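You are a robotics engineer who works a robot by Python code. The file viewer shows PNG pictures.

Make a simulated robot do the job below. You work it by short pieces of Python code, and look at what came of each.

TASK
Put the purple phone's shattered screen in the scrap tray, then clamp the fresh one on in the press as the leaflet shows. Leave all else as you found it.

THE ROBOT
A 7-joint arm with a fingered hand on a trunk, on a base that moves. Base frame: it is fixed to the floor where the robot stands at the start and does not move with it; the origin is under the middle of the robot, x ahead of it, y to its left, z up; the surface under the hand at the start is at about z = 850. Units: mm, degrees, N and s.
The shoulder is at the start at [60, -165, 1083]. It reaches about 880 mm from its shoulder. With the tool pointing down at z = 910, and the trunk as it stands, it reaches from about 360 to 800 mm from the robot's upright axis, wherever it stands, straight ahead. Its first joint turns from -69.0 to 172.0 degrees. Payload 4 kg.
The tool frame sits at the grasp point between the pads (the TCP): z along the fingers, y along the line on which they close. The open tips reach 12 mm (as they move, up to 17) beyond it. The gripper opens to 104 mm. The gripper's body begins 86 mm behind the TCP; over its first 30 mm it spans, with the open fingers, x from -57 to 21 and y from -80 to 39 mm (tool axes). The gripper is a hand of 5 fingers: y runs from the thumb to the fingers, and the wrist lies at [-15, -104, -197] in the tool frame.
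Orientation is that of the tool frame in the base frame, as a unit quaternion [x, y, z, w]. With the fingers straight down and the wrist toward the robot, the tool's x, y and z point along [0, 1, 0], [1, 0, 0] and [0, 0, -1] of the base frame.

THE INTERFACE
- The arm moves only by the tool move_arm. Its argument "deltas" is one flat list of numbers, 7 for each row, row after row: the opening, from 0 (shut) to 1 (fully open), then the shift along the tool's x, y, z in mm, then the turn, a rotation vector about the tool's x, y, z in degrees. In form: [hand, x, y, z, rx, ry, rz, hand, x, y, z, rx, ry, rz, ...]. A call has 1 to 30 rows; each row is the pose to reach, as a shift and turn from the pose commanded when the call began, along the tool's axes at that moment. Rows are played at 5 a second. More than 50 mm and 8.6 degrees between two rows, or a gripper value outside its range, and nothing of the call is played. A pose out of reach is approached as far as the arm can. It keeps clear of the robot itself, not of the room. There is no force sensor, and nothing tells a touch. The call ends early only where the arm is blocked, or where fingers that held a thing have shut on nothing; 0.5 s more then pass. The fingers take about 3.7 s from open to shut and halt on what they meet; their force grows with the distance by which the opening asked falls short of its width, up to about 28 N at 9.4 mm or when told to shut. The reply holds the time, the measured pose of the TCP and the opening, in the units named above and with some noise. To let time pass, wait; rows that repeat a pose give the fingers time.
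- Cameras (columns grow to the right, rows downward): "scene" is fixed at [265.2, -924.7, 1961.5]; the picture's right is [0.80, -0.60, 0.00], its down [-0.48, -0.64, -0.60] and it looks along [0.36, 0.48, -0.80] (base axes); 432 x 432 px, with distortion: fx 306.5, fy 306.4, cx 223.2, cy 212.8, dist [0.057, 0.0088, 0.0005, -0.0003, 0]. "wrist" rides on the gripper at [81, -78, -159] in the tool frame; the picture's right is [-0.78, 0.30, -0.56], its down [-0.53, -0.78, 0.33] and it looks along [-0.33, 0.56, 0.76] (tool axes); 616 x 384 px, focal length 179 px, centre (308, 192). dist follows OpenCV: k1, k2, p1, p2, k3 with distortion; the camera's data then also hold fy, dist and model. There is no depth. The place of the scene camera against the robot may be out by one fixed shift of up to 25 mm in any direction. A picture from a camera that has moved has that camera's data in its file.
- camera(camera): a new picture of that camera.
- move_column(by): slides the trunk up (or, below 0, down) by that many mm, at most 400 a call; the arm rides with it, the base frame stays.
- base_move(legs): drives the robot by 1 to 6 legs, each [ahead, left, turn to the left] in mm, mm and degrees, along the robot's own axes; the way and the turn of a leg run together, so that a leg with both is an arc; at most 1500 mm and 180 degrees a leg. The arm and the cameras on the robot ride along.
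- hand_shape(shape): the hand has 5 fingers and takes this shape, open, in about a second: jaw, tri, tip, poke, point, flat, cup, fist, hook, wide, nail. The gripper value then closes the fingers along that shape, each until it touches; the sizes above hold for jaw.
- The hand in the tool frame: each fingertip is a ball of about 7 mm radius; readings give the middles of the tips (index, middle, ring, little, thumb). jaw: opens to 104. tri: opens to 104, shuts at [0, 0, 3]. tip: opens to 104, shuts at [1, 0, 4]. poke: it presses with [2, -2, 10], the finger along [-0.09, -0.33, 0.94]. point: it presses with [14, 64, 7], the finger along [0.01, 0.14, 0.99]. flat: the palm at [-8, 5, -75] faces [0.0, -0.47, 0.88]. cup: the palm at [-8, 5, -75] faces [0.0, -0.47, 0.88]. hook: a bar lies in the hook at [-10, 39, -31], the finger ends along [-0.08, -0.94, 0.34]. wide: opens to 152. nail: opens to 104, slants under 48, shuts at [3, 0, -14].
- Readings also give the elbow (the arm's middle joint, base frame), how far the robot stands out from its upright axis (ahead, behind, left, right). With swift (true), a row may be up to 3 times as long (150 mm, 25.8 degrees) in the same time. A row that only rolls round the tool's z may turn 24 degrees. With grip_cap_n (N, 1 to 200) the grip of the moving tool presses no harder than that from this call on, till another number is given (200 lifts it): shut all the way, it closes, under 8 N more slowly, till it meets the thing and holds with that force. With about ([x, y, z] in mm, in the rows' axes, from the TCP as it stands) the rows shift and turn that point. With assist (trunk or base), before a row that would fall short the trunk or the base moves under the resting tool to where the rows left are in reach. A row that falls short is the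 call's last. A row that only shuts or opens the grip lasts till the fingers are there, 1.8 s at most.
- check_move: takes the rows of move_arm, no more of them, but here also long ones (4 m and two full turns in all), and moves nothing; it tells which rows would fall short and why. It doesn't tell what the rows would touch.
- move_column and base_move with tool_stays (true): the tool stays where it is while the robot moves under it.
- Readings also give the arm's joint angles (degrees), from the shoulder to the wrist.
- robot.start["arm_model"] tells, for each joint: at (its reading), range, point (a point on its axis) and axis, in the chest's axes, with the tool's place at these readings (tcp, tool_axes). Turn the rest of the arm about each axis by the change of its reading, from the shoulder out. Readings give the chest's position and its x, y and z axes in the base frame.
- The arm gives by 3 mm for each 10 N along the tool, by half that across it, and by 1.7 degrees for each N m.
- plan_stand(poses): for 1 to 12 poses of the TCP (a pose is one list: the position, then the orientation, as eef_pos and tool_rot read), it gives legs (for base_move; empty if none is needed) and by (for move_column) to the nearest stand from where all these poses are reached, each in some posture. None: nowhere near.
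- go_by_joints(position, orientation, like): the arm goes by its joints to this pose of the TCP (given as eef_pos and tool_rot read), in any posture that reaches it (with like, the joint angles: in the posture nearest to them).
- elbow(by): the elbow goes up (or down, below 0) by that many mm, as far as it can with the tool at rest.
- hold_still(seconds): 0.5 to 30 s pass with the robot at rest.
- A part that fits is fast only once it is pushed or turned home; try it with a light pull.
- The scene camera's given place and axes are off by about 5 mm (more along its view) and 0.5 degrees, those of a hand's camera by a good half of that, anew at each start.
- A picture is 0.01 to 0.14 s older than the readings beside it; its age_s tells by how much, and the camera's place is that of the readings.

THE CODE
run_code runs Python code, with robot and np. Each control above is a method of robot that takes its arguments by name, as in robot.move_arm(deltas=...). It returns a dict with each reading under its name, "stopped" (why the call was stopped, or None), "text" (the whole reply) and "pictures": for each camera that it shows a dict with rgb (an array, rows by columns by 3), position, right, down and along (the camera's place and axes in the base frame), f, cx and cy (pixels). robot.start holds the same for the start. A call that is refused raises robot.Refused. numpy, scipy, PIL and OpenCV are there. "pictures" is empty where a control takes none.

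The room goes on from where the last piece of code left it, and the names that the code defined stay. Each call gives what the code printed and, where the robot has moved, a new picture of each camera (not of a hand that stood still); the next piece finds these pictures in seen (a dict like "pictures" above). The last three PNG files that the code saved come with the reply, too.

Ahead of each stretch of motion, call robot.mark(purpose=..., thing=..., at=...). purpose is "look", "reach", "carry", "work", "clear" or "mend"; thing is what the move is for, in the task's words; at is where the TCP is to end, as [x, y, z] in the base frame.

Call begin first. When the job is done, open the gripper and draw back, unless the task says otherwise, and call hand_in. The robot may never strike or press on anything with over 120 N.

Request:
begin()

```text
The code runs in /workdir/runs/start0.
time: 0.0
eef_pos: [620.4, 78.4, 985.6]
tool_rot: [0.708, 0.707, 0.0, -0.001]
grip_width: 103.6
shape: jaw
fingertips: [[6.4, 58.3, 2.7], [-10.8, 59.2, 3.7], [-28.3, 58.0, -0.3], [-42.6, 56.8, -19.3], [0.5, -59.7, 2.0]]
joint angles: [96.8, 13.7, -81.7, 83.8, -119.3, 87.3, -111.3]
elbow: [391.9, -229.0, 1125.1]
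trunk travel left (down, up): [-578.0, 332.0]
robot x, y, heading: [1.8, 2.0, -0.1]
stands out: [697.0, 240.0, 240.0, 295.0]
chest position: [4.0, -1.0, 1082.7]
chest axes: [[1.0, 0.0, -0.0032], [0.0, 1.0, 0.0011], [0.0032, -0.0011, 1.0]]
at 0 s; pictures: scene, wrist
```

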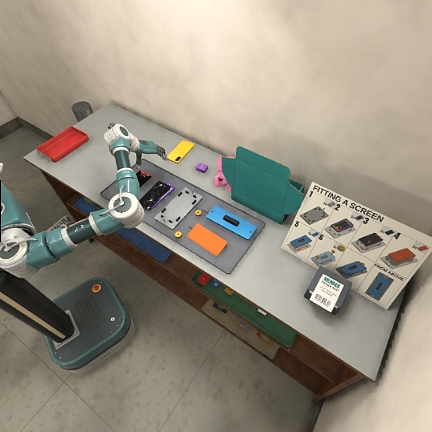

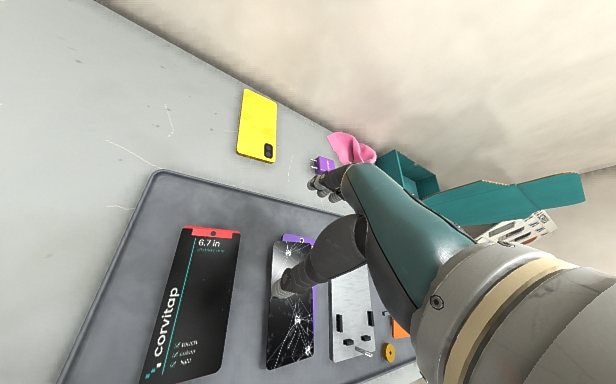

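```python
from PIL import Image
import cv2, json
print(robot.start.keys())
print(robot.start['arm_model'])
print(robot.start['text'])
P=robot.start['pictures']
for k,v in P.items():
    print(k,{a:b for a,b in v.items() if a!='rgb'})
def crop(img,box,s,name):
    im=Image.fromarray(img).crop(box); im=im.resize((int(im.width*s),int(im.height*s)),Image.LANCZOS); im.save(name)
crop(P['scene']['rgb'],(275,170,432,325),7,'a.png')
crop(P['scene']['rgb'],(120,150,280,290),7,'b.png')
crop(P['wrist']['rgb'],(110,190,430,384),4,'c.png')
```

```text
dict_keys(['stopped', 'text', 'time', 'eef_pos', 'tool_rot', 'grip_width', 'shape', 'fingertips', 'joint angles', 'elbow', 'trunk travel left (down, up)', 'robot x, y, heading', 'stands out', 'chest position', 'chest axes', 'pictures', 'arm_model'])
{'at': [96.75, 13.66, -81.73, 83.81, -119.29, 87.33, -111.31], 'range': [[-66.0, 170.0], [-23.0, 147.0], [-147.0, 147.0], [2.0, 144.0], [-164.0, 164.0], [-115.0, 115.0], [-172.0, 172.0]], 'point': [[56.5, -93.8, 0.2], [56.5, -163.8, 0.3], [154.9, -187.9, 12.3], [388.8, -224.8, 43.7], [440.0, -136.3, 64.3], [509.1, 66.2, 103.8], [542.4, 66.2, 60.0]], 'axis': [[0.0, -1.0, 0.0011], [0.1208, -0.0011, -0.9927], [0.9646, -0.2361, 0.1177], [-0.1533, -0.1387, 0.9784], [0.3175, 0.9307, 0.1817], [-0.7412, 0.3631, -0.5646], [0.6056, -0.0011, -0.7957]], 'slides': [False, False, False, False, False, False, False], 'tcp': [614.5, 81.0, -93.0], 'tool_axes': [[0.0004, 1.0, -0.0011], [1.0, -0.0004, 0.0048], [0.0048, -0.0011, -1.0]]}
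time: 0.0
eef_pos: [620.4, 78.4, 985.6]
tool_rot: [0.708, 0.707, 0.0, -0.001]
grip_width: 103.6
shape: jaw
fingertips: [[6.4, 58.3, 2.7], [-10.8, 59.2, 3.7], [-28.3, 58.0, -0.3], [-42.6, 56.8, -19.3], [0.5, -59.7, 2.0]]
joint angles: [96.8, 13.7, -81.7, 83.8, -119.3, 87.3, -111.3]
elbow: [391.9, -229.0, 1125.1]
trunk travel left (down, up): [-578.0, 332.0]
robot x, y, heading: [1.8, 2.0, -0.1]
stands out: [697.0, 240.0, 240.0, 295.0]
chest position: [4.0, -1.0, 1082.7]
chest axes: [[1.0, 0.0, -0.0032], [0.0, 1.0, 0.0011], [0.0032, -0.0011, 1.0]]
scene {'position': array([ 265.2, -924.7, 1961.5]), 'right': array([ 0.8034, -0.5954,  0.    ]), 'down': array([-0.4777, -0.6446, -0.5969]), 'along': array([ 0.3554,  0.4796, -0.8023]), 'f': 306.5, 'cx': 223.2, 'cy': 212.8, 'fy': 306.4, 'dist': array([ 0.057 ,  0.0088,  0.0005, -0.0003,  0.    ]), 'model': 'radial', 'age_s': 0.08}
wrist {'position': array([ 543.8,  160.3, 1145.4]), 'right': array([ 0.2973, -0.7765,  0.5557]), 'down': array([-0.7768, -0.535 , -0.3322]), 'along': array([ 0.5552, -0.3329, -0.7623]), 'f': 178.9, 'cx': 308.0, 'cy': 192.0, 'age_s': 0.024}
at 0 s; pictures: a.png, b.png, c.png
```

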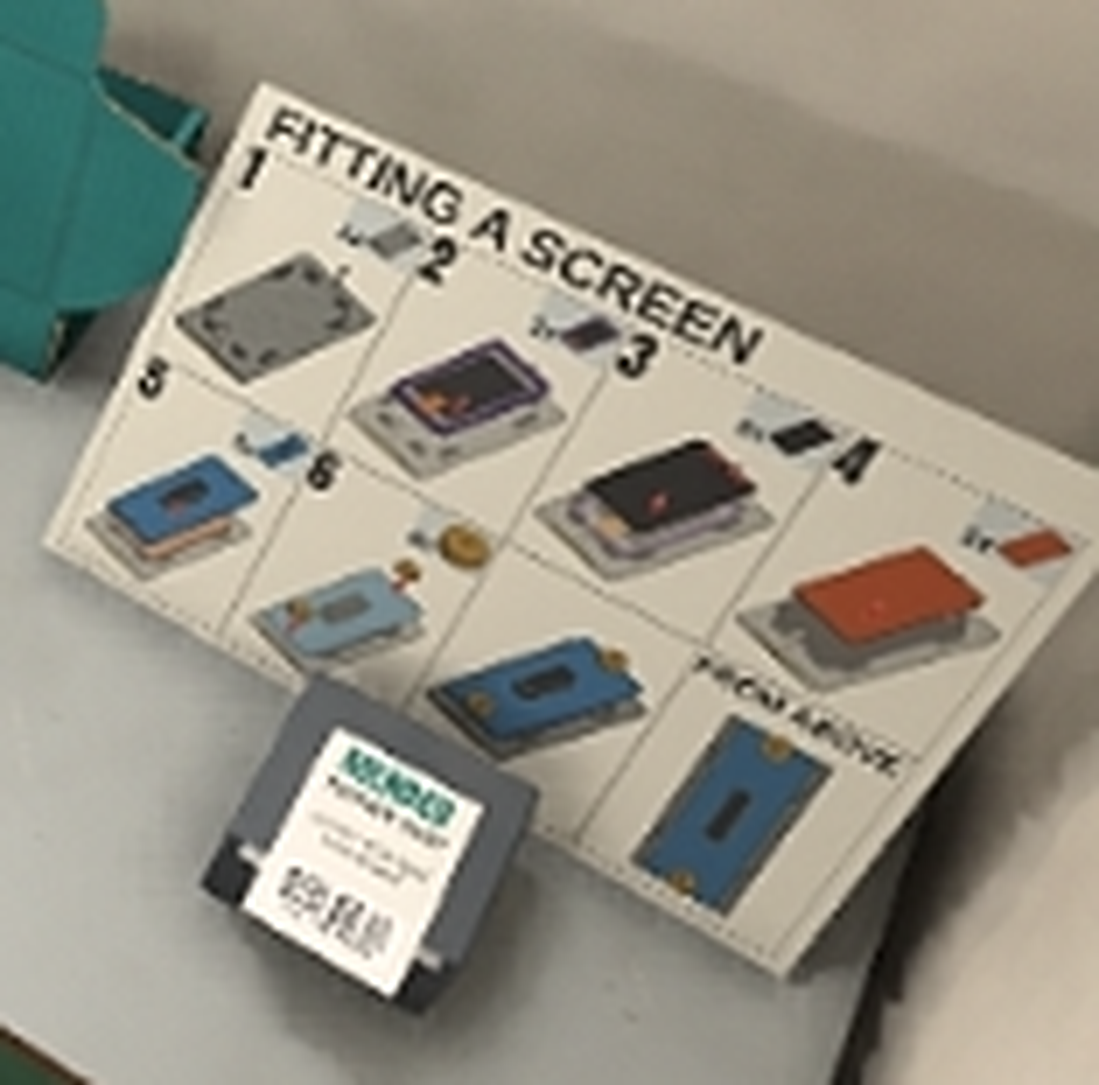

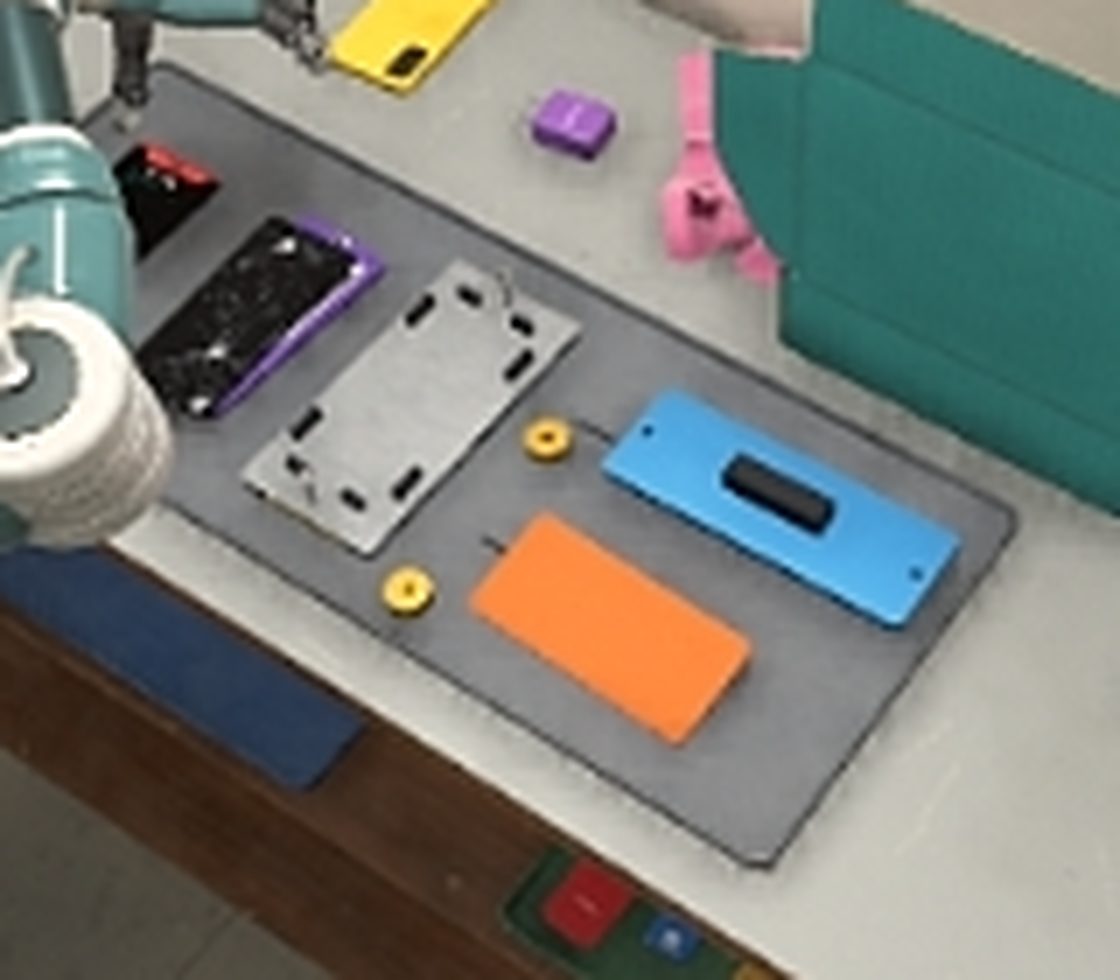

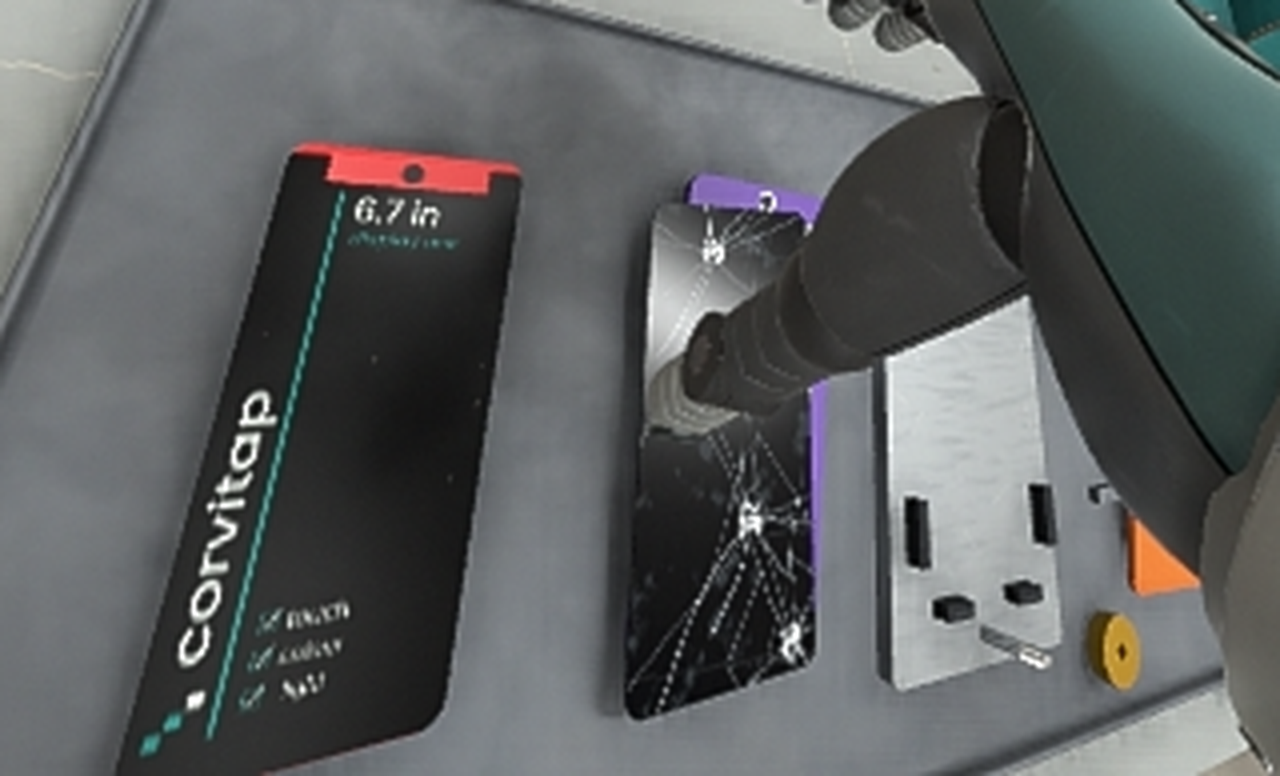

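```python
from scipy.spatial.transform import Rotation as Rot
def cam(name,n=1):
    acc=None
    for i in range(n):
        r=robot.camera(camera=name); p=r['pictures'][name]
        acc=p['rgb'].astype(np.float32) if acc is None else acc+p['rgb']
    p=dict(p); p['rgb']=np.clip(acc/n+0.5,0,255).astype(np.uint8); p['flt']=acc/n
    return p
def proj(p,X):
    X=np.asarray(X,float); d=X-p['position']
    z=d@p['along']; x=(d@p['right'])/z; y=(d@p['down'])/z
    if 'dist' in p:
        k1,k2,p1,p2,k3=p['dist']; r2=x*x+y*y; f=1+k1*r2+k2*r2**2+k3*r2**3
        x,y=x*f+2*p1*x*y+p2*(r2+2*x*x), y*f+p1*(r2+2*y*y)+2*p2*x*y
    return np.stack([p['cx']+p['f']*x,p['cy']+p.get('fy',p['f'])*y],-1)
def ray(p,uv):
    uv=np.asarray(uv,float)
    if 'dist' in p:
        K=np.array([[p['f'],0,p['cx']],[0,p['fy'],p['cy']],[0,0,1]])
        x,y=cv2.undistortPoints(uv.reshape(1,1,2),K,p['dist']).ravel()
    else: x,y=(uv[0]-p['cx'])/p['f'],(uv[1]-p['cy'])/p['f']
    d=p['along']+x*p['right']+y*p['down']; return d/np.linalg.norm(d)
def hit(p,uv,z):
    d=ray(p,uv); return p['position']+d*(z-p['position'][2])/d[2]
def ortho(p,x0,x1,y0,y1,z,s,name=None,grid=20):
    # image: up = +x, left = +y
    xs=np.arange(x1,x0,-1/s); ys=np.arange(y1,y0,-1/s)
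    Y,X=np.meshgrid(ys,xs); W=np.stack([X,Y,np.full_like(X,z)],-1)
    uv=proj(p,W).astype(np.float32)
    uv[((W-p['position'])@p['along'])<=0]=-100
    im=cv2.remap(p['rgb'],uv[...,0],uv[...,1],cv2.INTER_CUBIC)
    if grid:
        ov=im.copy()
        for x in range(int(np.ceil(x0/grid)*grid),int(x1)+1,grid):
            r=int(round((x1-x)*s)); cv2.line(ov,(0,r),(im.shape[1],r),(0,255,0),1)
        for y in range(int(np.ceil(y0/grid)*grid),int(y1)+1,grid):
            c=int(round((y1-y)*s)); cv2.line(ov,(c,0),(c,im.shape[0]),(0,255,0),1)
        im=cv2.addWeighted(ov,0.25,im,0.75,0)
        for x in range(int(np.ceil(x0/grid)*grid),int(x1)+1,grid):
            cv2.putText(im,str(x),(0,int(round((x1-x)*s))+4),0,0.4,(255,255,0),1)
        for y in range(int(np.ceil(y0/grid)*grid),int(y1)+1,grid):
            cv2.putText(im,str(y),(int(round((y1-y)*s))-14,10),0,0.4,(255,255,0),1)
    if name: Image.fromarray(im).save(name)
    return im
r=robot.camera(camera='scene'); print(r['text'])
S0=cam('scene',12); W0=cam('wrist',8)
print(robot.camera(camera='wrist')['text'])
ortho(S0,330,900,-600,600,852,1.2,'a.png',50)
ortho(W0,400,760,-220,260,856,3,'b.png')
crop(S0['rgb'],(0,80,220,260),5,'c.png')
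```

```text
taken
taken
at 0 s; pictures: a.png, b.png, c.png
```

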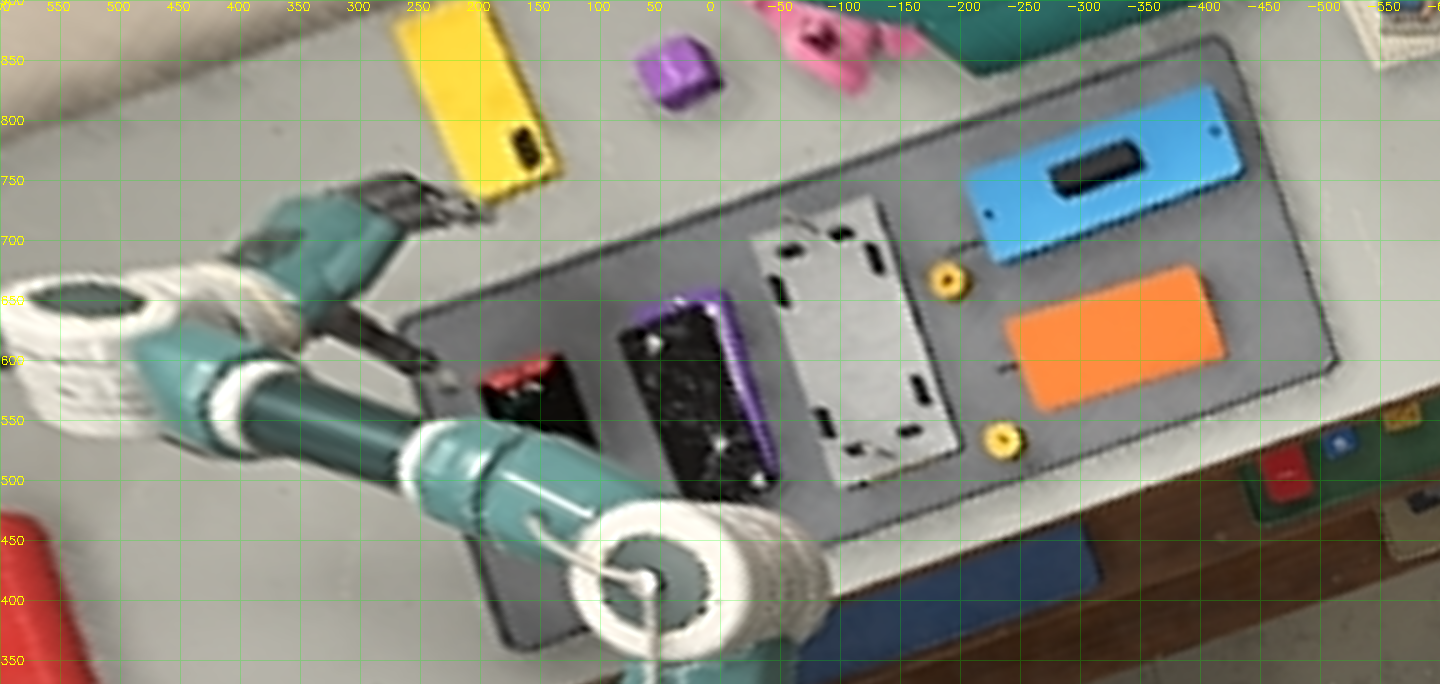

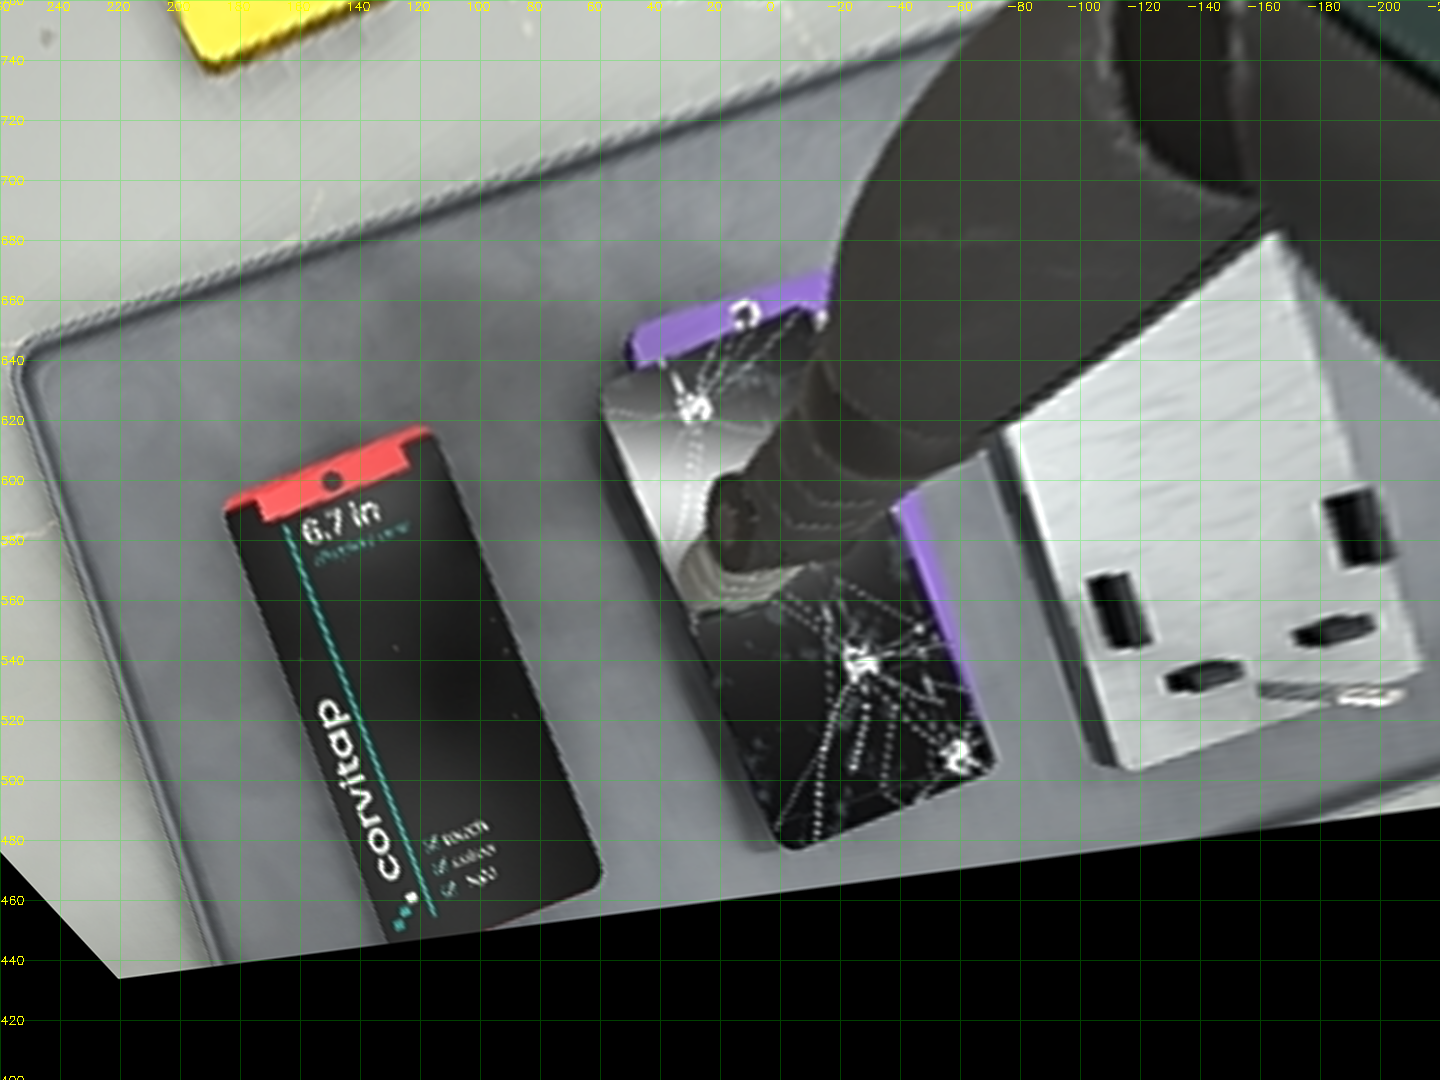

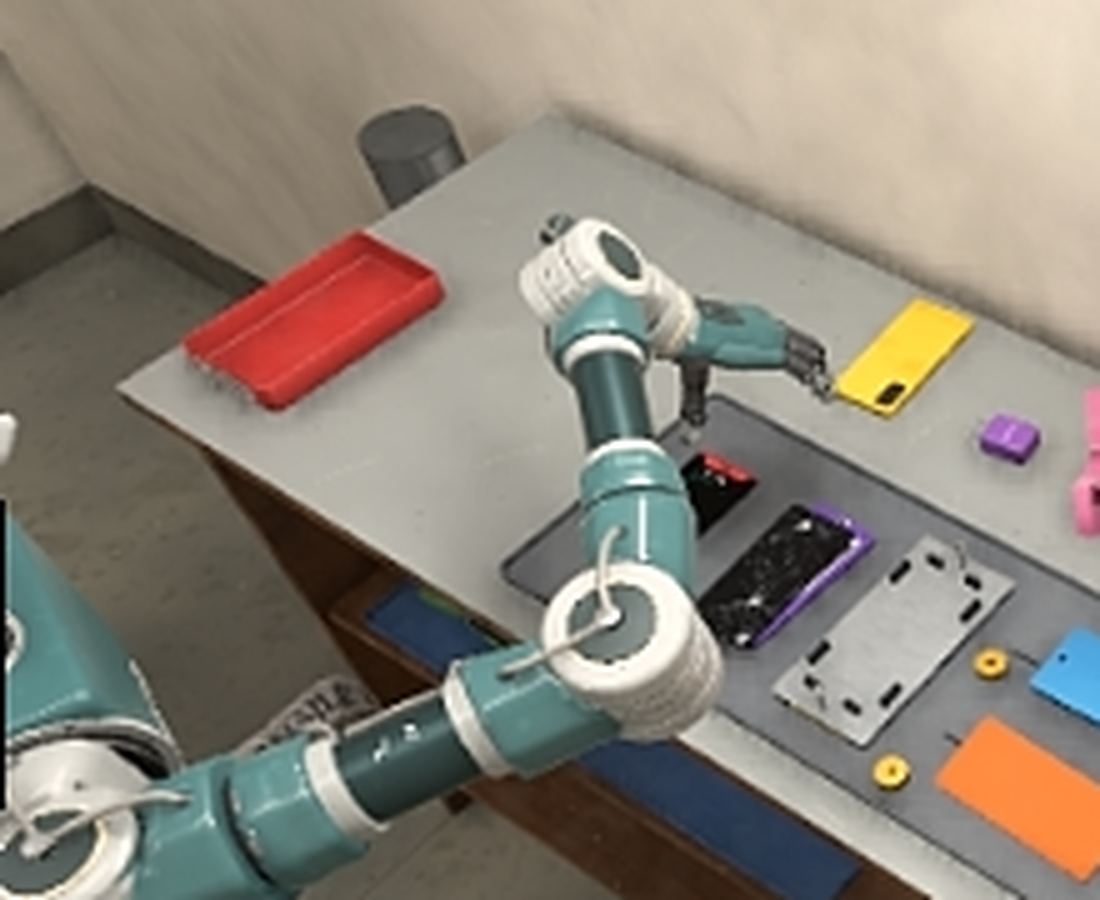

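```python
S0=cam('scene',30)
src=np.float32([[312.0,181.6],[438,238.5],[386.4,309.2],[281,247.4]])
dst=np.float32([[0,0],[1500,0],[1500,1000],[0,1000]])
H=cv2.getPerspectiveTransform(src,dst)
f=S0['flt']; sh=np.clip(f+0.7*(f-cv2.GaussianBlur(f,(0,0),0.8)),0,255).astype(np.uint8)
Image.fromarray(cv2.warpPerspective(sh,H,(1500,1000),flags=cv2.INTER_LANCZOS4)).save('a.png')
ortho(S0,150,600,400,850,860,2,'b.png',50)
crop(W0['rgb'],(0,0,616,384),2.5,'c.png')
```

```text
at 0 s; pictures: a.png, b.png, c.png
```

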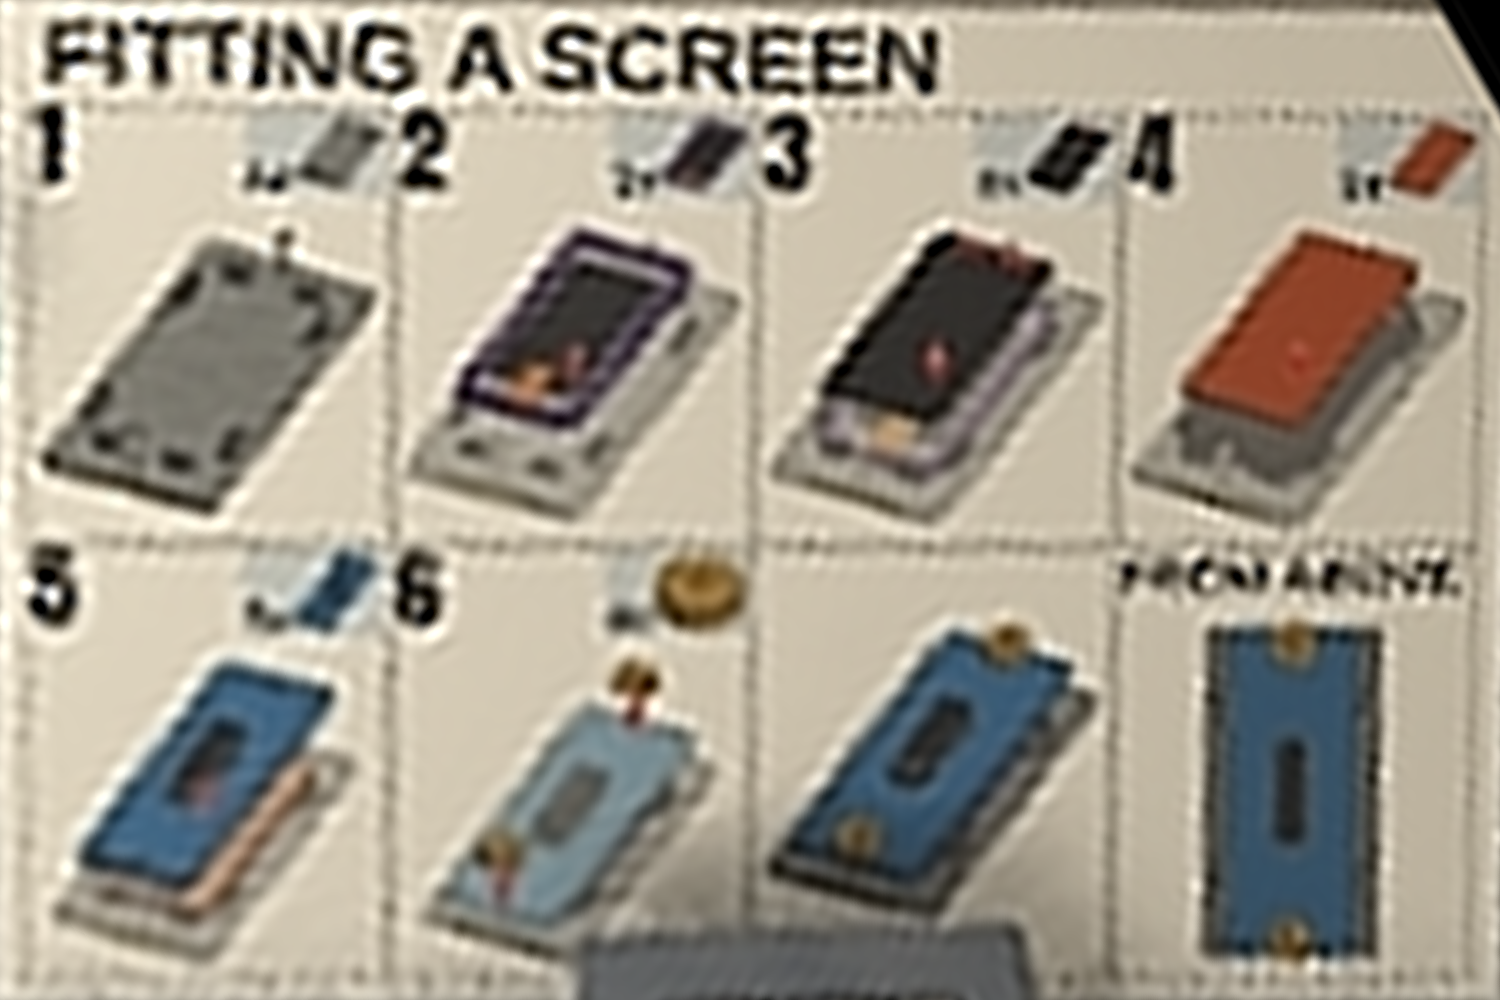

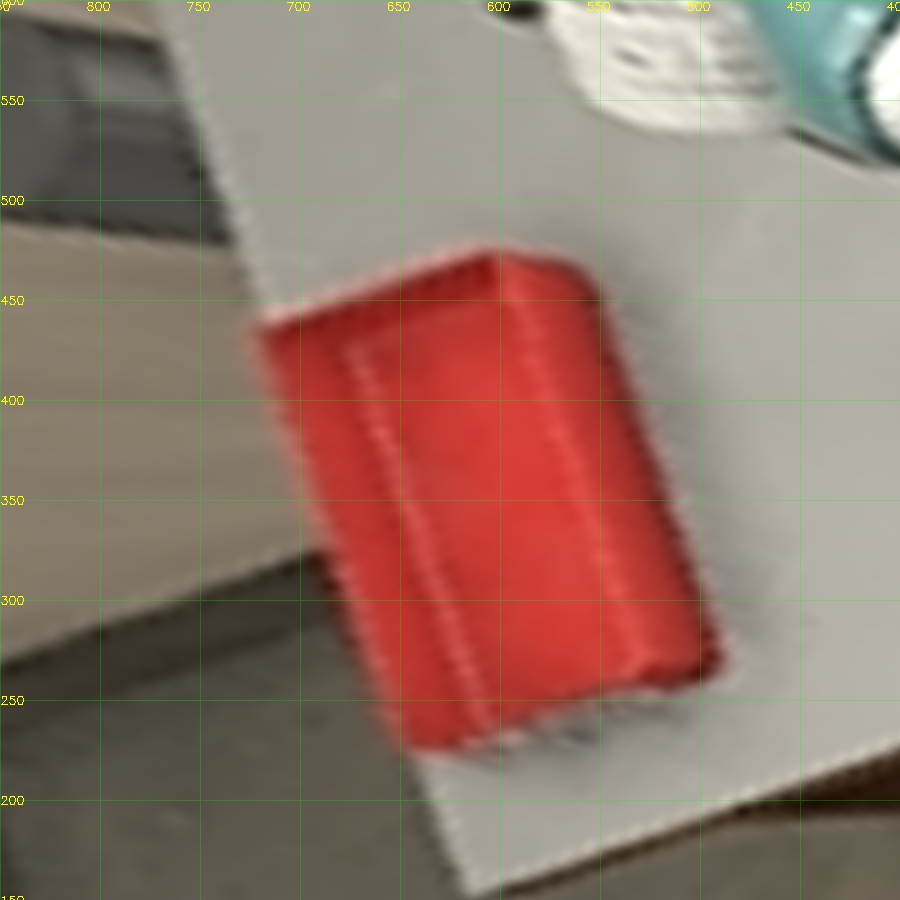

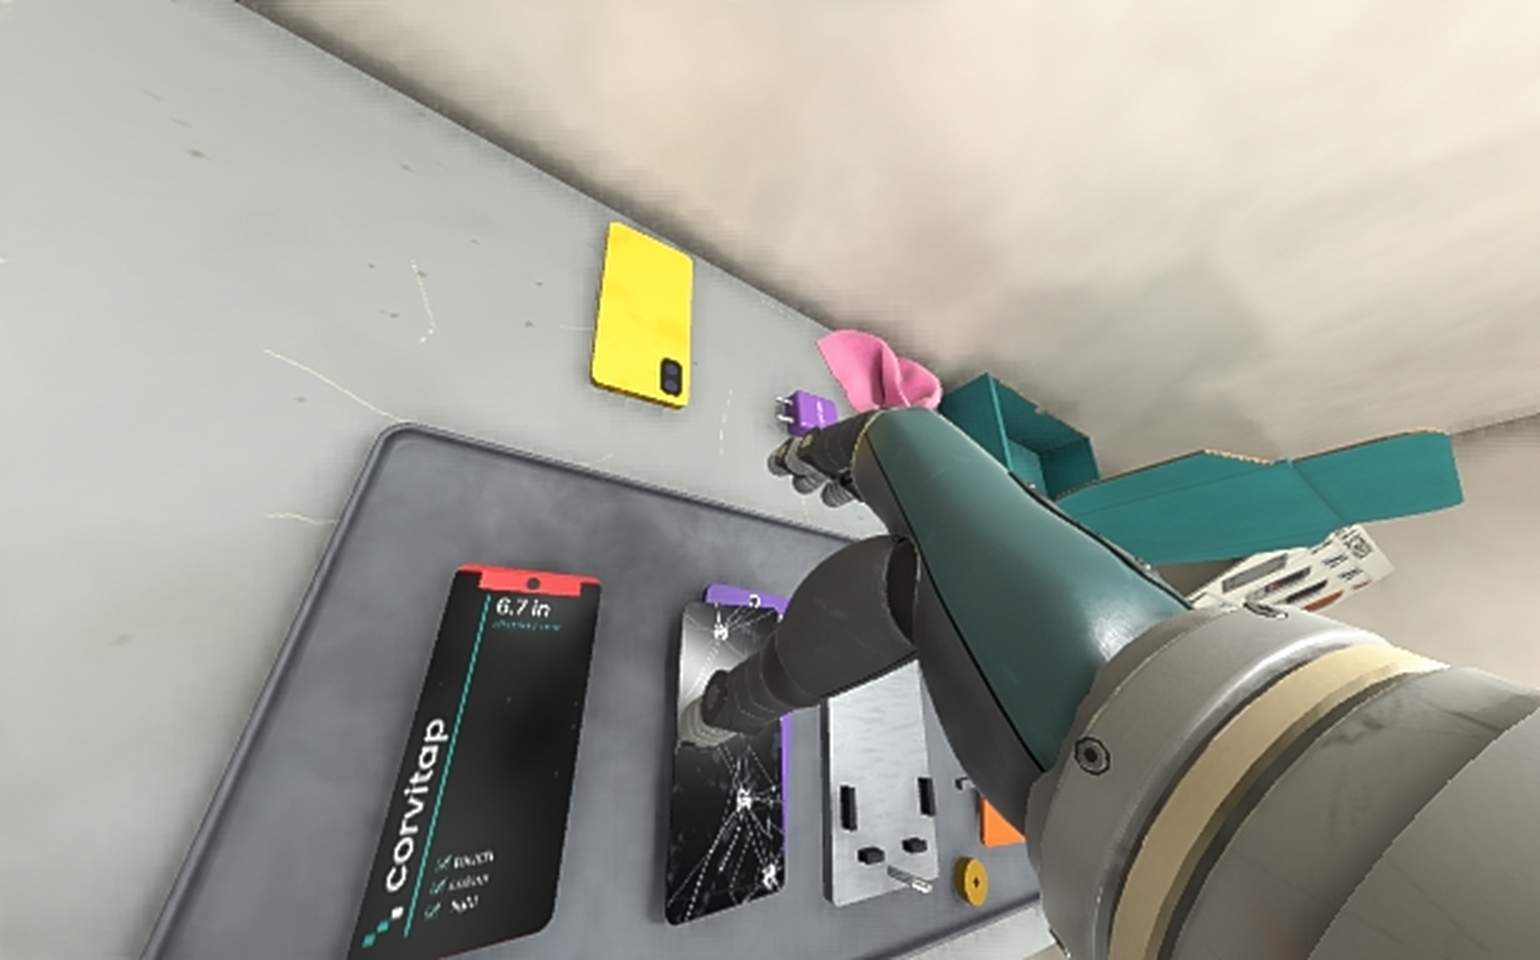

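```python
def Rz(yaw):
    # tool z down, tool y at heading yaw (deg)
    a=np.radians(yaw); y=np.array([np.cos(a),np.sin(a),0]); z=np.array([0,0,-1.]); return np.stack([np.cross(y,z),y,z],1)
def quat(R): return Rot.from_matrix(R).as_quat().tolist()
cmdP=np.array(robot.start['eef_pos'],float); cmdR=Rot.from_quat(robot.start['tool_rot']).as_matrix()
def row(g,p,R):
    return [float(g)]+(cmdR.T@(np.asarray(p,float)-cmdP)).tolist()+Rot.from_matrix(cmdR.T@R).as_rotvec(degrees=True).tolist()
poses={'old':((552,0,865),112),'tray':((345,560,880),108),'press':((615,-120,870),108),'fresh':((530,122,860),111),'pad':((625,-335,860),16),'plate':((760,-325,875),20),'nut1':((672,-195,860),60),'nut2':((538,-240,860),60),'s1':((710,-85,890),100),'s1b':((710,-85,890),0),'s2':((520,-150,890),100),'s2b':((520,-150,890),0)}
for k,(p,y) in poses.items():
    r=robot.check_move(deltas=row(1,p,Rz(y))); print(k,r['text'])
print(robot.plan_stand(poses=[list(p)+quat(Rz(y)) for p,y in poses.values()])['text'])
for i in range(4):
    r=robot.camera(camera='wrist'); print(r.keys(), r['pictures']['wrist']['position'], r['pictures']['wrist']['along'])
```

```text
old would fall short: row 1 (row 1: joint 7 at its end (1 is at the shoulder); short by 81.0 mm and 58.0 degrees; another posture of the arm reaches the last pose; with assist the robot looks for a place from which the rows are in reach)
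fingertips at the last pose, as now bent (base frame): [[524.0, 53.0, 863.0], [540.0, 60.0, 862.0], [555.0, 66.0, 866.0], [570.0, 70.0, 885.0], [574.0, -54.0, 864.0]]
tray would fall short: row 1 (row 1: joint 2 at its end (1 is at the shoulder); short by 178.0 mm and 34.0 degrees; no clear posture reaches the last pose from here; it does with the base 0.0 mm ahead and 200.0 to the left; with assist the robot looks for a place from which the rows are in reach)
fingertips at the last pose, as now bent (base frame): [[320.0, 614.0, 877.0], [336.0, 620.0, 876.0], [352.0, 626.0, 880.0], [367.0, 628.0, 899.0], [362.0, 505.0, 878.0]]
press would fall short: row 1 (row 1: joint 7 at its end (1 is at the shoulder); short by 128.0 mm and 61.0 degrees; another posture of the arm reaches the last pose; with assist the robot looks for a place from which the rows are in reach)
fingertips at the last pose, as now bent (base frame): [[591.0, -66.0, 868.0], [607.0, -59.0, 867.0], [623.0, -54.0, 871.0], [638.0, -51.0, 890.0], [633.0, -175.0, 869.0]]
fresh would fall short: row 1 (row 1: joint 7 at its end (1 is at the shoulder); short by 74.0 mm and 52.0 degrees; another posture of the arm reaches the last pose; with assist the robot looks for a place from which the rows are in reach)
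fingertips at the last pose, as now bent (base frame): [[503.0, 175.0, 858.0], [518.0, 182.0, 857.0], [534.0, 188.0, 861.0], [549.0, 192.0, 880.0], [551.0, 68.0, 859.0]]
pad every row is in reach
fingertips at the last pose, as now bent (base frame): [[679.0, -312.0, 858.0], [685.0, -328.0, 857.0], [689.0, -344.0, 861.0], [692.0, -359.0, 880.0], [568.0, -350.0, 859.0]]
plate would fall short: row 1 (row 1: joint 7 at its end (1 is at the shoulder); short by 97.0 mm and 4.0 degrees; another posture of the arm reaches the last pose; with assist the robot looks for a place from which the rows are in reach)
fingertips at the last pose, as now bent (base frame): [[812.0, -298.0, 874.0], [819.0, -314.0, 873.0], [825.0, -330.0, 877.0], [828.0, -345.0, 896.0], [704.0, -344.0, 875.0]]
nut1 would fall short: row 1 (row 1: joint 7 at its end (1 is at the shoulder); short by 116.0 mm and 23.0 degrees; another posture of the arm reaches the last pose; with assist the robot looks for a place from which the rows are in reach)
fingertips at the last pose, as now bent (base frame): [[695.0, -141.0, 858.0], [711.0, -148.0, 857.0], [725.0, -157.0, 861.0], [737.0, -166.0, 880.0], [642.0, -245.0, 859.0]]
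nut2 would fall short: row 1 (row 1: joint 7 at its end (1 is at the shoulder); short by 110.0 mm and 19.0 degrees; another posture of the arm reaches the last pose; with assist the robot looks for a place from which the rows are in reach)
fingertips at the last pose, as now bent (base frame): [[561.0, -186.0, 858.0], [577.0, -193.0, 857.0], [591.0, -202.0, 861.0], [603.0, -211.0, 880.0], [508.0, -290.0, 859.0]]
s1 would fall short: row 1 (row 1: joint 7 at its end (1 is at the shoulder); short by 119.0 mm and 57.0 degrees; no clear posture reaches the last pose from here; it does with the base 100.0 mm ahead and 0.0 to the left; it does with the tool turned by [5.0, -30.0, 0.0] degrees about the base axes; with assist the robot looks for a place from which the rows are in reach)
fingertips at the last pose, as now bent (base frame): [[694.0, -28.0, 888.0], [710.0, -24.0, 887.0], [727.0, -21.0, 891.0], [742.0, -20.0, 910.0], [720.0, -142.0, 889.0]]
s1b every row is in reach
fingertips at the last pose, as now bent (base frame): [[768.0, -78.0, 888.0], [769.0, -95.0, 887.0], [769.0, -112.0, 891.0], [767.0, -127.0, 910.0], [651.0, -84.0, 889.0]]
s2 would fall short: row 1 (row 1: joint 7 at its end (1 is at the shoulder); short by 132.0 mm and 50.0 degrees; another posture of the arm reaches the last pose; with assist the robot looks for a place from which the rows are in reach)
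fingertips at the last pose, as now bent (base frame): [[504.0, -93.0, 888.0], [520.0, -89.0, 887.0], [537.0, -86.0, 891.0], [552.0, -85.0, 910.0], [530.0, -207.0, 889.0]]
s2b every row is in reach
fingertips at the last pose, as now bent (base frame): [[578.0, -143.0, 888.0], [579.0, -160.0, 887.0], [579.0, -177.0, 891.0], [577.0, -192.0, 910.0], [461.0, -149.0, 889.0]]
legs: [[75.0, 75.0, 0.0], [0.0, 0.0, 30.0]]
by: 0.0
dict_keys(['stopped', 'text', 'taken', 'pictures']) [ 543.8  160.3 1145.4] [ 0.5552 -0.3329 -0.7623]
dict_keys(['stopped', 'text', 'taken', 'pictures']) [ 543.8  160.3 1145.4] [ 0.5552 -0.3329 -0.7623]
dict_keys(['stopped', 'text', 'taken', 'pictures']) [ 543.8  160.3 1145.4] [ 0.5552 -0.3329 -0.7623]
dict_keys(['stopped', 'text', 'taken', 'pictures']) [ 543.8  160.3 1145.4] [ 0.5552 -0.3329 -0.7623]
at 0 s; pictures: scene, wrist
```

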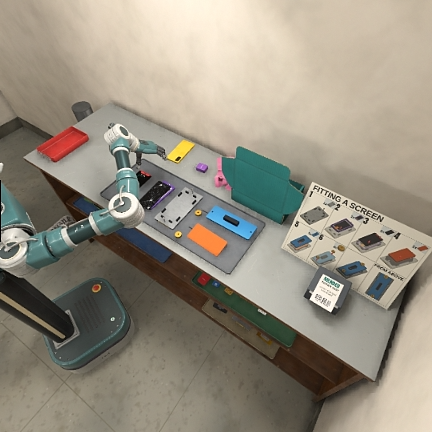

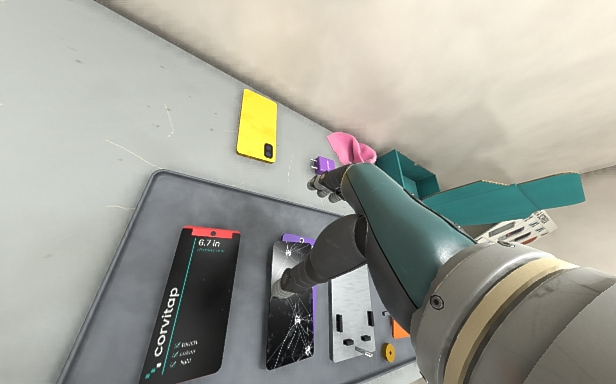

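```python
from scipy.optimize import least_squares
AM=robot.start['arm_model']; q0=np.array(AM['at']); rng=np.array(AM['range']); PT=np.array(AM['point']); AX=np.array(AM['axis']); AX/=np.linalg.norm(AX,axis=1)[:,None]
chP=np.array(robot.start['chest position']); chR=np.array(robot.start['chest axes']).T
def rod(a,t):
    K=np.array([[0,-a[2],a[1]],[a[2],0,-a[0]],[-a[1],a[0],0]]); return np.eye(3)+np.sin(t)*K+(1-np.cos(t))*K@K
def fk(q,cP=None,cR=None,full=False):
    cP=chP if cP is None else cP; cR=chR if cR is None else cR
    R=np.eye(3); t=np.zeros(3); pts=[]
    for i in range(7):
        pts.append(cP+cR@(R@PT[i]+t))
        Ri=rod(AX[i],np.radians(q[i]-q0[i])); t=t+R@(PT[i]-Ri@PT[i]); R=R@Ri
    p=cP+cR@(R@np.array(AM['tcp'])+t); RR=cR@R@np.array(AM['tool_axes']).T
    return (p,RR,np.array(pts)) if full else (p,RR)
print(np.round(fk(q0,full=True)[2]), fk(q0)[0])
def ik(p,R,qs,cP=None,cR=None,w=0.02):
    def f(q):
        a,b=fk(q,cP,cR); return np.r_[a-p,5*Rot.from_matrix(R.T@b).as_rotvec(degrees=True),w*(q-qs)]
    s=least_squares(f,np.clip(qs,rng[:,0]+1,rng[:,1]-1),bounds=(rng[:,0],rng[:,1]))
    return s.x,np.linalg.norm(s.fun[:6])
qf=q0.copy(); qf[4]+=180; qf[5]*=-1; qf[6]+=180
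np.set_printoptions(precision=1,suppress=True,linewidth=160)
for k,(p,y) in poses.items():
    for nm,qs,yy in (('cur',q0,y),('cur-180',q0,y-180),('flip',qf,y)):
        q,e=ik(np.array(p,float),Rz(yy),qs); print(k,nm,yy,q,round(e,1),'elbow',fk(q,full=True)[2][3])
```

```text
[[  61.  -95. 1083.]
 [  61. -165. 1083.]
 [ 159. -189. 1094.]
 [ 393. -226. 1125.]
 [ 444. -137. 1145.]
 [ 513.   65. 1185.]
 [ 547.   65. 1141.]] [618.2024  80.1023 987.8227]
old cur 112 [ 115.4   14.1 -147.    75.5 -164.   -55.4 -114. ] 74.4 elbow [ 367.9 -237.4 1210.3]
old cur-180 -68 [  90.7   11.3  -94.3   86.6 -112.6  115.   -41.3] 0.0 elbow [ 397.8 -212.1 1085.1]
old flip 112 [ 68.7  23.  -56.5  74.5  98.  -92.3 -64.4] 0.0 elbow [ 362.3 -282.5  977.2]
tray cur 108 [  89.1  -23.   -95.2   76.7 -102.1   35.3 -172. ] 146.0 elbow [ 365.7  -13.6 1076.2]
tray cur-180 -72 [ 93.5 -23.  -90.   76.6 -95.5  91.9 -12.2] 279.5 elbow [ 365.1  -13.5 1101.4]
tray flip 108 [ 84.2 -23.  -90.   68.1  95.1 -41.2 -19.8] 132.5 elbow [ 364.1  -13.5 1052. ]
press cur 108 [  86.3    8.8 -147.     2.  -164.  -106.6 -109.6] 86.4 elbow [ 396.5 -206.  1044.3]
press cur-180 -72 [  85.6   23.8  -86.    81.3 -124.9  113.8  -57.7] 0.0 elbow [ 378.9 -283.7 1059.7]
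press flip 108 [ 72.9  26.9 -53.3  55.3  98.  -99.6 -80.4] 0.0 elbow [ 360.7 -304.5 1002.7]
fresh cur 111 [ 118.7   -1.8 -147.    74.9 -164.   -49.2 -102.6] 17.6 elbow [ 366.3 -143.5 1231.2]
fresh cur-180 -69 [  91.3   -8.7  -96.5   69.6 -107.5  115.   -36.6] 0.0 elbow [ 393.5  -93.4 1088.2]
fresh flip 111 [ 70.3  10.2 -61.6  72.3  93.7 -84.9 -54.7] 0.0 elbow [ 381.7 -208.   977.8]
pad cur 16 [ 100.8   64.5 -109.4   86.3  -90.2   43.8 -172. ] 6.9 elbow [ 222.1 -463.7 1106.6]
pad cur-180 -164 [  93.2   14.3 -147.    12.7  -49.5  115.   -25.9] 10.5 elbow [ 393.2 -238.  1084.3]
pad flip 16 [ 78.   64.9 -77.6  84.6  82.5 -54.1   3.9] 0.0 elbow [ 220.  -464.3 1053.1]
plate cur 20 [  97.1   45.6 -107.3   63.3  -90.    41.4 -172. ] 61.2 elbow [ 310.9 -394.4 1107.7]
plate cur-180 -160 [  90.1   11.   -87.1    7.  -110.8  110.2  -29.3] 111.2 elbow [ 398.1 -210.  1084.1]
plate flip 20 [ 80.9  34.3 -62.7  34.8  82.6 -62.1 -25.6] 0.0 elbow [ 349.2 -341.8 1045.8]
nut1 cur 60 [ 120.6   38.7 -147.    95.9  -90.6   11.7 -172. ] 116.4 elbow [ 303.5 -368.8 1206.6]
nut1 cur-180 -120 [  87.3    5.2  -87.7   23.  -119.4  115.   -47.8] 0.0 elbow [ 400.6 -175.8 1067.6]
nut1 flip 60 [ 71.2  38.8 -56.8  61.8  92.4 -73.9 -44.7] 0.0 elbow [ 324.9 -364.8 1004.3]
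nut2 cur 60 [ 128.2   58.2 -147.   115.7  -99.4   24.2 -172. ] 96.6 elbow [ 219.  -448.  1186.1]
nut2 cur-180 -120 [  97.6   36.8 -106.2   83.9  -92.1  115.   -15.7] 0.0 elbow [ 342.7 -352.9 1114.8]
nut2 flip 60 [ 67.6  66.  -65.1  95.9 102.5 -64.2 -36.3] 0.0 elbow [ 207.  -468.1 1031.5]
s1 cur 100 [  88.9    5.7 -147.     2.  -164.   -94.5 -102.5] 67.1 elbow [ 399.6 -187.6 1059.4]
s1 cur-180 -80 [  89.8    0.4  -88.    34.4 -126.4  105.   -71. ] 0.0 elbow [ 400.7 -147.1 1082.4]
s1 flip 100 [ 88.5   4.5 -54.2   7.1  91.1 -95.3 -95.9] 17.1 elbow [ 401.  -175.5 1085.3]
s1b cur 0 [  87.1   29.2  -84.3   74.8 -121.1   68.1 -130.1] 0.0 elbow [ 366.8 -313.2 1069.1]
s1b cur-180 -180 [  94.7   -5.1 -147.     7.8  -26.7  115.    10.1] 80.5 elbow [ 398.5 -123.6 1093.6]
s1b flip 0 [ 87.1  29.2 -84.3  74.8  58.9 -68.   50. ] 0.0 elbow [ 366.8 -313.2 1069.1]
s2 cur 100 [ 127.7   41.3 -147.   124.2 -114.7   13.8 -172. ] 176.8 elbow [ 278.6 -381.  1230. ]
s2 cur-180 -80 [  98.    33.9  -99.4  103.1 -105.   115.   -35.1] 0.0 elbow [ 351.2 -338.3 1120.2]
s2 flip 100 [ 64.4  46.4 -50.3  88.8 104.8 -92.3 -60.4] 0.0 elbow [ 287.7 -400.4  988.1]
s2b cur 0 [  87.    58.2  -85.5  122.1 -124.1   76.6 -112.8] 0.0 elbow [ 256.7 -443.1 1073.8]
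s2b cur-180 -180 [  97.9   29.9 -103.5   69.6  -56.4  112.3   41.8] 0.0 elbow [ 362.8 -317.3 1119.9]
s2b flip 0 [ 86.9  58.1 -85.5 122.1  55.9 -76.6  67.2] 0.0 elbow [ 256.7 -443.1 1073.7]
at 0 s; pictures: none, as the robot has not moved
```

```python
ortho(S0,-400,700,-600,600,200,0.8,'a.png',100)
def chest(x,y,h,dz=0):
    R=Rot.from_euler('z',h,degrees=True).as_matrix(); return np.array([x,y,1082.7+dz]),R
for st in [(20,60,30),(30,60,25),(30,50,30),(10,90,18)]:
    cP,cR=chest(*st); print(st)
    for k,(p,y) in poses.items():
        q,e=ik(np.array(p,float),Rz(y),qf,cP,cR); print('  ',k,y,q,round(e,1),'elbow',fk(q,cP,cR,full=True)[2][3])
```

```text
(20, 60, 30)
   old 112 [ 77.   82.5 -79.3  99.8 122.7 -73.7 -70.5] 0.0 elbow [ 372.7 -311.8 1072.8]
   tray 108 [ 78.7  -4.1 -73.9  67.2  79.5 -64.3 -10.8] 0.0 elbow [ 417.   150.4 1023.1]
   press 108 [ 80.4  85.4 -82.5  78.7 126.7 -85.3 -87. ] 0.0 elbow [ 359.9 -322.5 1078.3]
   fresh 111 [ 64.6  66.8 -62.8 103.7 109.2 -70.8 -50.2] 0.0 elbow [ 424.8 -248.2 1027.5]
   pad 16 [ 106.3  114.5 -102.2   89.1   91.1  -56.5  -13. ] 0.0 elbow [ 208.6 -387.1 1044.3]
   plate 20 [ 84.1  87.6 -86.3  53.3 108.7 -55.2 -30.2] 0.0 elbow [ 349.7 -330.2 1081.3]
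   nut1 60 [ 94.   93.9 -98.4  77.9 120.1 -61.7 -54.7] 0.0 elbow [ 318.2 -350.3 1080.2]
   nut2 60 [ 117.2  120.3 -106.6  101.2  105.8  -74.9  -49.5] 0.0 elbow [ 185.5 -383.8 1007. ]
   s1 100 [ 68.2  65.5 -50.8  53.9 108.5 -95.8 -81. ] 0.0 elbow [ 431.3 -241.6 1037.8]
   s1b 0 [ 88.5  83.7 -87.9  99.5  61.8 -65.9  51.8] 0.0 elbow [ 368.5 -315.7 1082.8]
   s2 100 [ 110.4  105.6 -104.5  101.8  121.2  -85.3  -72.8] 0.0 elbow [ 259.6 -375.  1053.1]
   s2b 0 [ 93.3 116.9 -91.4 135.6  61.1 -68.5  53.8] 0.0 elbow [ 189.5 -391.9 1074.7]
(30, 60, 25)
   old 112 [ 69.2  75.5 -68.9  99.8 119.  -76.  -67.4] 0.0 elbow [ 377.5 -316.8 1053.7]
   tray 108 [ 78.6 -11.2 -74.3  63.6  79.5 -64.4 -12.5] 0.0 elbow [ 408.7  149.6 1024.1]
   press 108 [ 72.3  79.3 -71.5  79.6 123.4 -86.5 -84.2] 0.0 elbow [ 362.6 -330.4 1064.7]
   fresh 111 [ 62.7  58.8 -58.9 103.1 105.2 -74.4 -47.9] 0.0 elbow [ 427.7 -246.6 1005.5]
   pad 16 [ 102.2  108.9 -102.    90.8   92.5  -53.3  -10.8] 0.0 elbow [ 208.9 -399.3 1059.6]
   plate 20 [ 78.7  82.7 -78.6  55.6 104.7 -55.7 -27.3] 0.0 elbow [ 348.1 -341.8 1075.2]
   nut1 60 [ 84.3  88.5 -88.9  79.2 119.5 -60.7 -53. ] 0.0 elbow [ 320.2 -359.9 1081. ]
   nut2 60 [ 113.6  114.3 -108.1  102.8  108.6  -70.1  -48.9] 0.0 elbow [ 185.4 -398.9 1028.2]
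   s1 100 [ 69.   59.1 -49.2  54.7 105.1 -96.8 -79.3] 0.0 elbow [ 433.6 -246.  1028.9]
   s1b 0 [ 87.7  77.3 -86.8  99.7  61.  -66.9  53. ] 0.0 elbow [ 374.  -321.6 1081. ]
   s2 100 [ 102.6   99.3 -100.2  102.8  123.8  -81.2  -73.3] 0.0 elbow [ 262.9 -385.9 1072.1]
   s2b 0 [ 92.3 110.1 -91.  136.3  60.3 -69.1  56.5] 0.0 elbow [ 199.5 -401.6 1078.7]
(30, 50, 30)
   old 112 [ 77.1  82.5 -79.6 102.3 122.  -72.3 -68.3] 0.0 elbow [ 382.7 -321.9 1072.9]
   tray 108 [ 78.9  -6.2 -74.2  65.4  79.1 -64.  -10.4] 0.0 elbow [ 419.4  150.3 1024.7]
   press 108 [ 82.1  86.5 -84.5  82.4 126.8 -83.5 -85. ] 0.0 elbow [ 365.2 -336.1 1079.8]
   fresh 111 [ 64.8  66.  -63.2 105.5 108.1 -69.9 -47.7] 0.0 elbow [ 437.1 -254.6 1026.2]
   pad 16 [ 105.5  116.  -101.7   92.7   89.7  -56.3  -10.6] 0.0 elbow [ 209.1 -398.5 1043.9]
   plate 20 [ 88.2  90.1 -90.6  59.  106.8 -54.  -26.5] 0.0 elbow [ 347.7 -348.4 1082.6]
   nut1 60 [  96.1   95.3 -100.1   81.8  118.4  -60.8  -52. ] 0.0 elbow [ 321.  -364.2 1078.6]
   nut2 60 [ 116.6  121.7 -106.2  104.5  105.2  -74.3  -47.6] 0.0 elbow [ 187.5 -394.2 1005.3]
   s1 100 [ 67.2  67.4 -52.2  58.8 110.6 -93.4 -78.4] 0.0 elbow [ 435.2 -260.6 1038.8]
   s1b 0 [ 88.5  83.7 -88.  102.1  60.8 -67.1  54.2] 0.0 elbow [ 378.2 -325.9 1082.8]
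   s2 100 [ 110.8  106.5 -104.6  104.9  120.7  -84.3  -70.7] 0.0 elbow [ 265.  -386.3 1050.7]
   s2b 0 [ 93.2 116.8 -91.4 138.1  60.2 -69.8  56.2] 0.0 elbow [ 200.  -401.9 1074.9]
(10, 90, 18)
   old 112 [ 61.   62.9 -54.   90.6 112.1 -87.  -69.3] 0.0 elbow [ 352.2 -281.7 1012.1]
   tray 108 [ 77.7 -14.8 -73.7  63.   80.8 -65.8 -17.1] 0.0 elbow [ 384.2  149.9 1020.5]
   press 108 [ 63.6  63.8 -51.2  67.1 111.1 -98.3 -85.9] 0.0 elbow [ 352.  -284.6 1022.1]
   fresh 111 [ 62.1  49.5 -55.   95.3 103.  -81.8 -53.1] 0.0 elbow [ 392.5 -218.7  984.9]
   pad 16 [ 92.8  95.2 -97.2  80.4 100.6 -50.  -16.9] 0.0 elbow [ 209.  -375.5 1080.3]
   plate 20 [ 74.8  63.7 -57.8  34.7  92.6 -64.6 -37.7] 0.0 elbow [ 361.3 -280.7 1050.7]
   nut1 60 [ 66.7  74.1 -62.8  66.6 112.5 -69.6 -56.2] 0.0 elbow [ 313.7 -322.4 1048.6]
   nut2 60 [ 102.7  100.2 -104.8   93.4  117.5  -64.8  -55.8] 0.0 elbow [ 181.5 -382.  1069.1]
   s1 100 [  78.4   43.7  -51.2   33.7   97.  -101.9  -90.2] 0.0 elbow [ 425.2 -182.4 1044.9]
   s1b 0 [ 86.4  67.4 -84.9  90.3  63.  -64.7  46.2] 0.0 elbow [ 350.4 -293.8 1076.4]
   s2 100 [ 85.9  87.6 -85.2  93.2 126.1 -82.5 -78.6] 0.0 elbow [ 251.8 -360.  1082.7]
   s2b 0 [ 91.1 100.2 -90.3 128.6  62.  -66.2  52.2] 0.0 elbow [ 180.2 -382.5 1082.4]
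at 0 s; pictures: a.png
```

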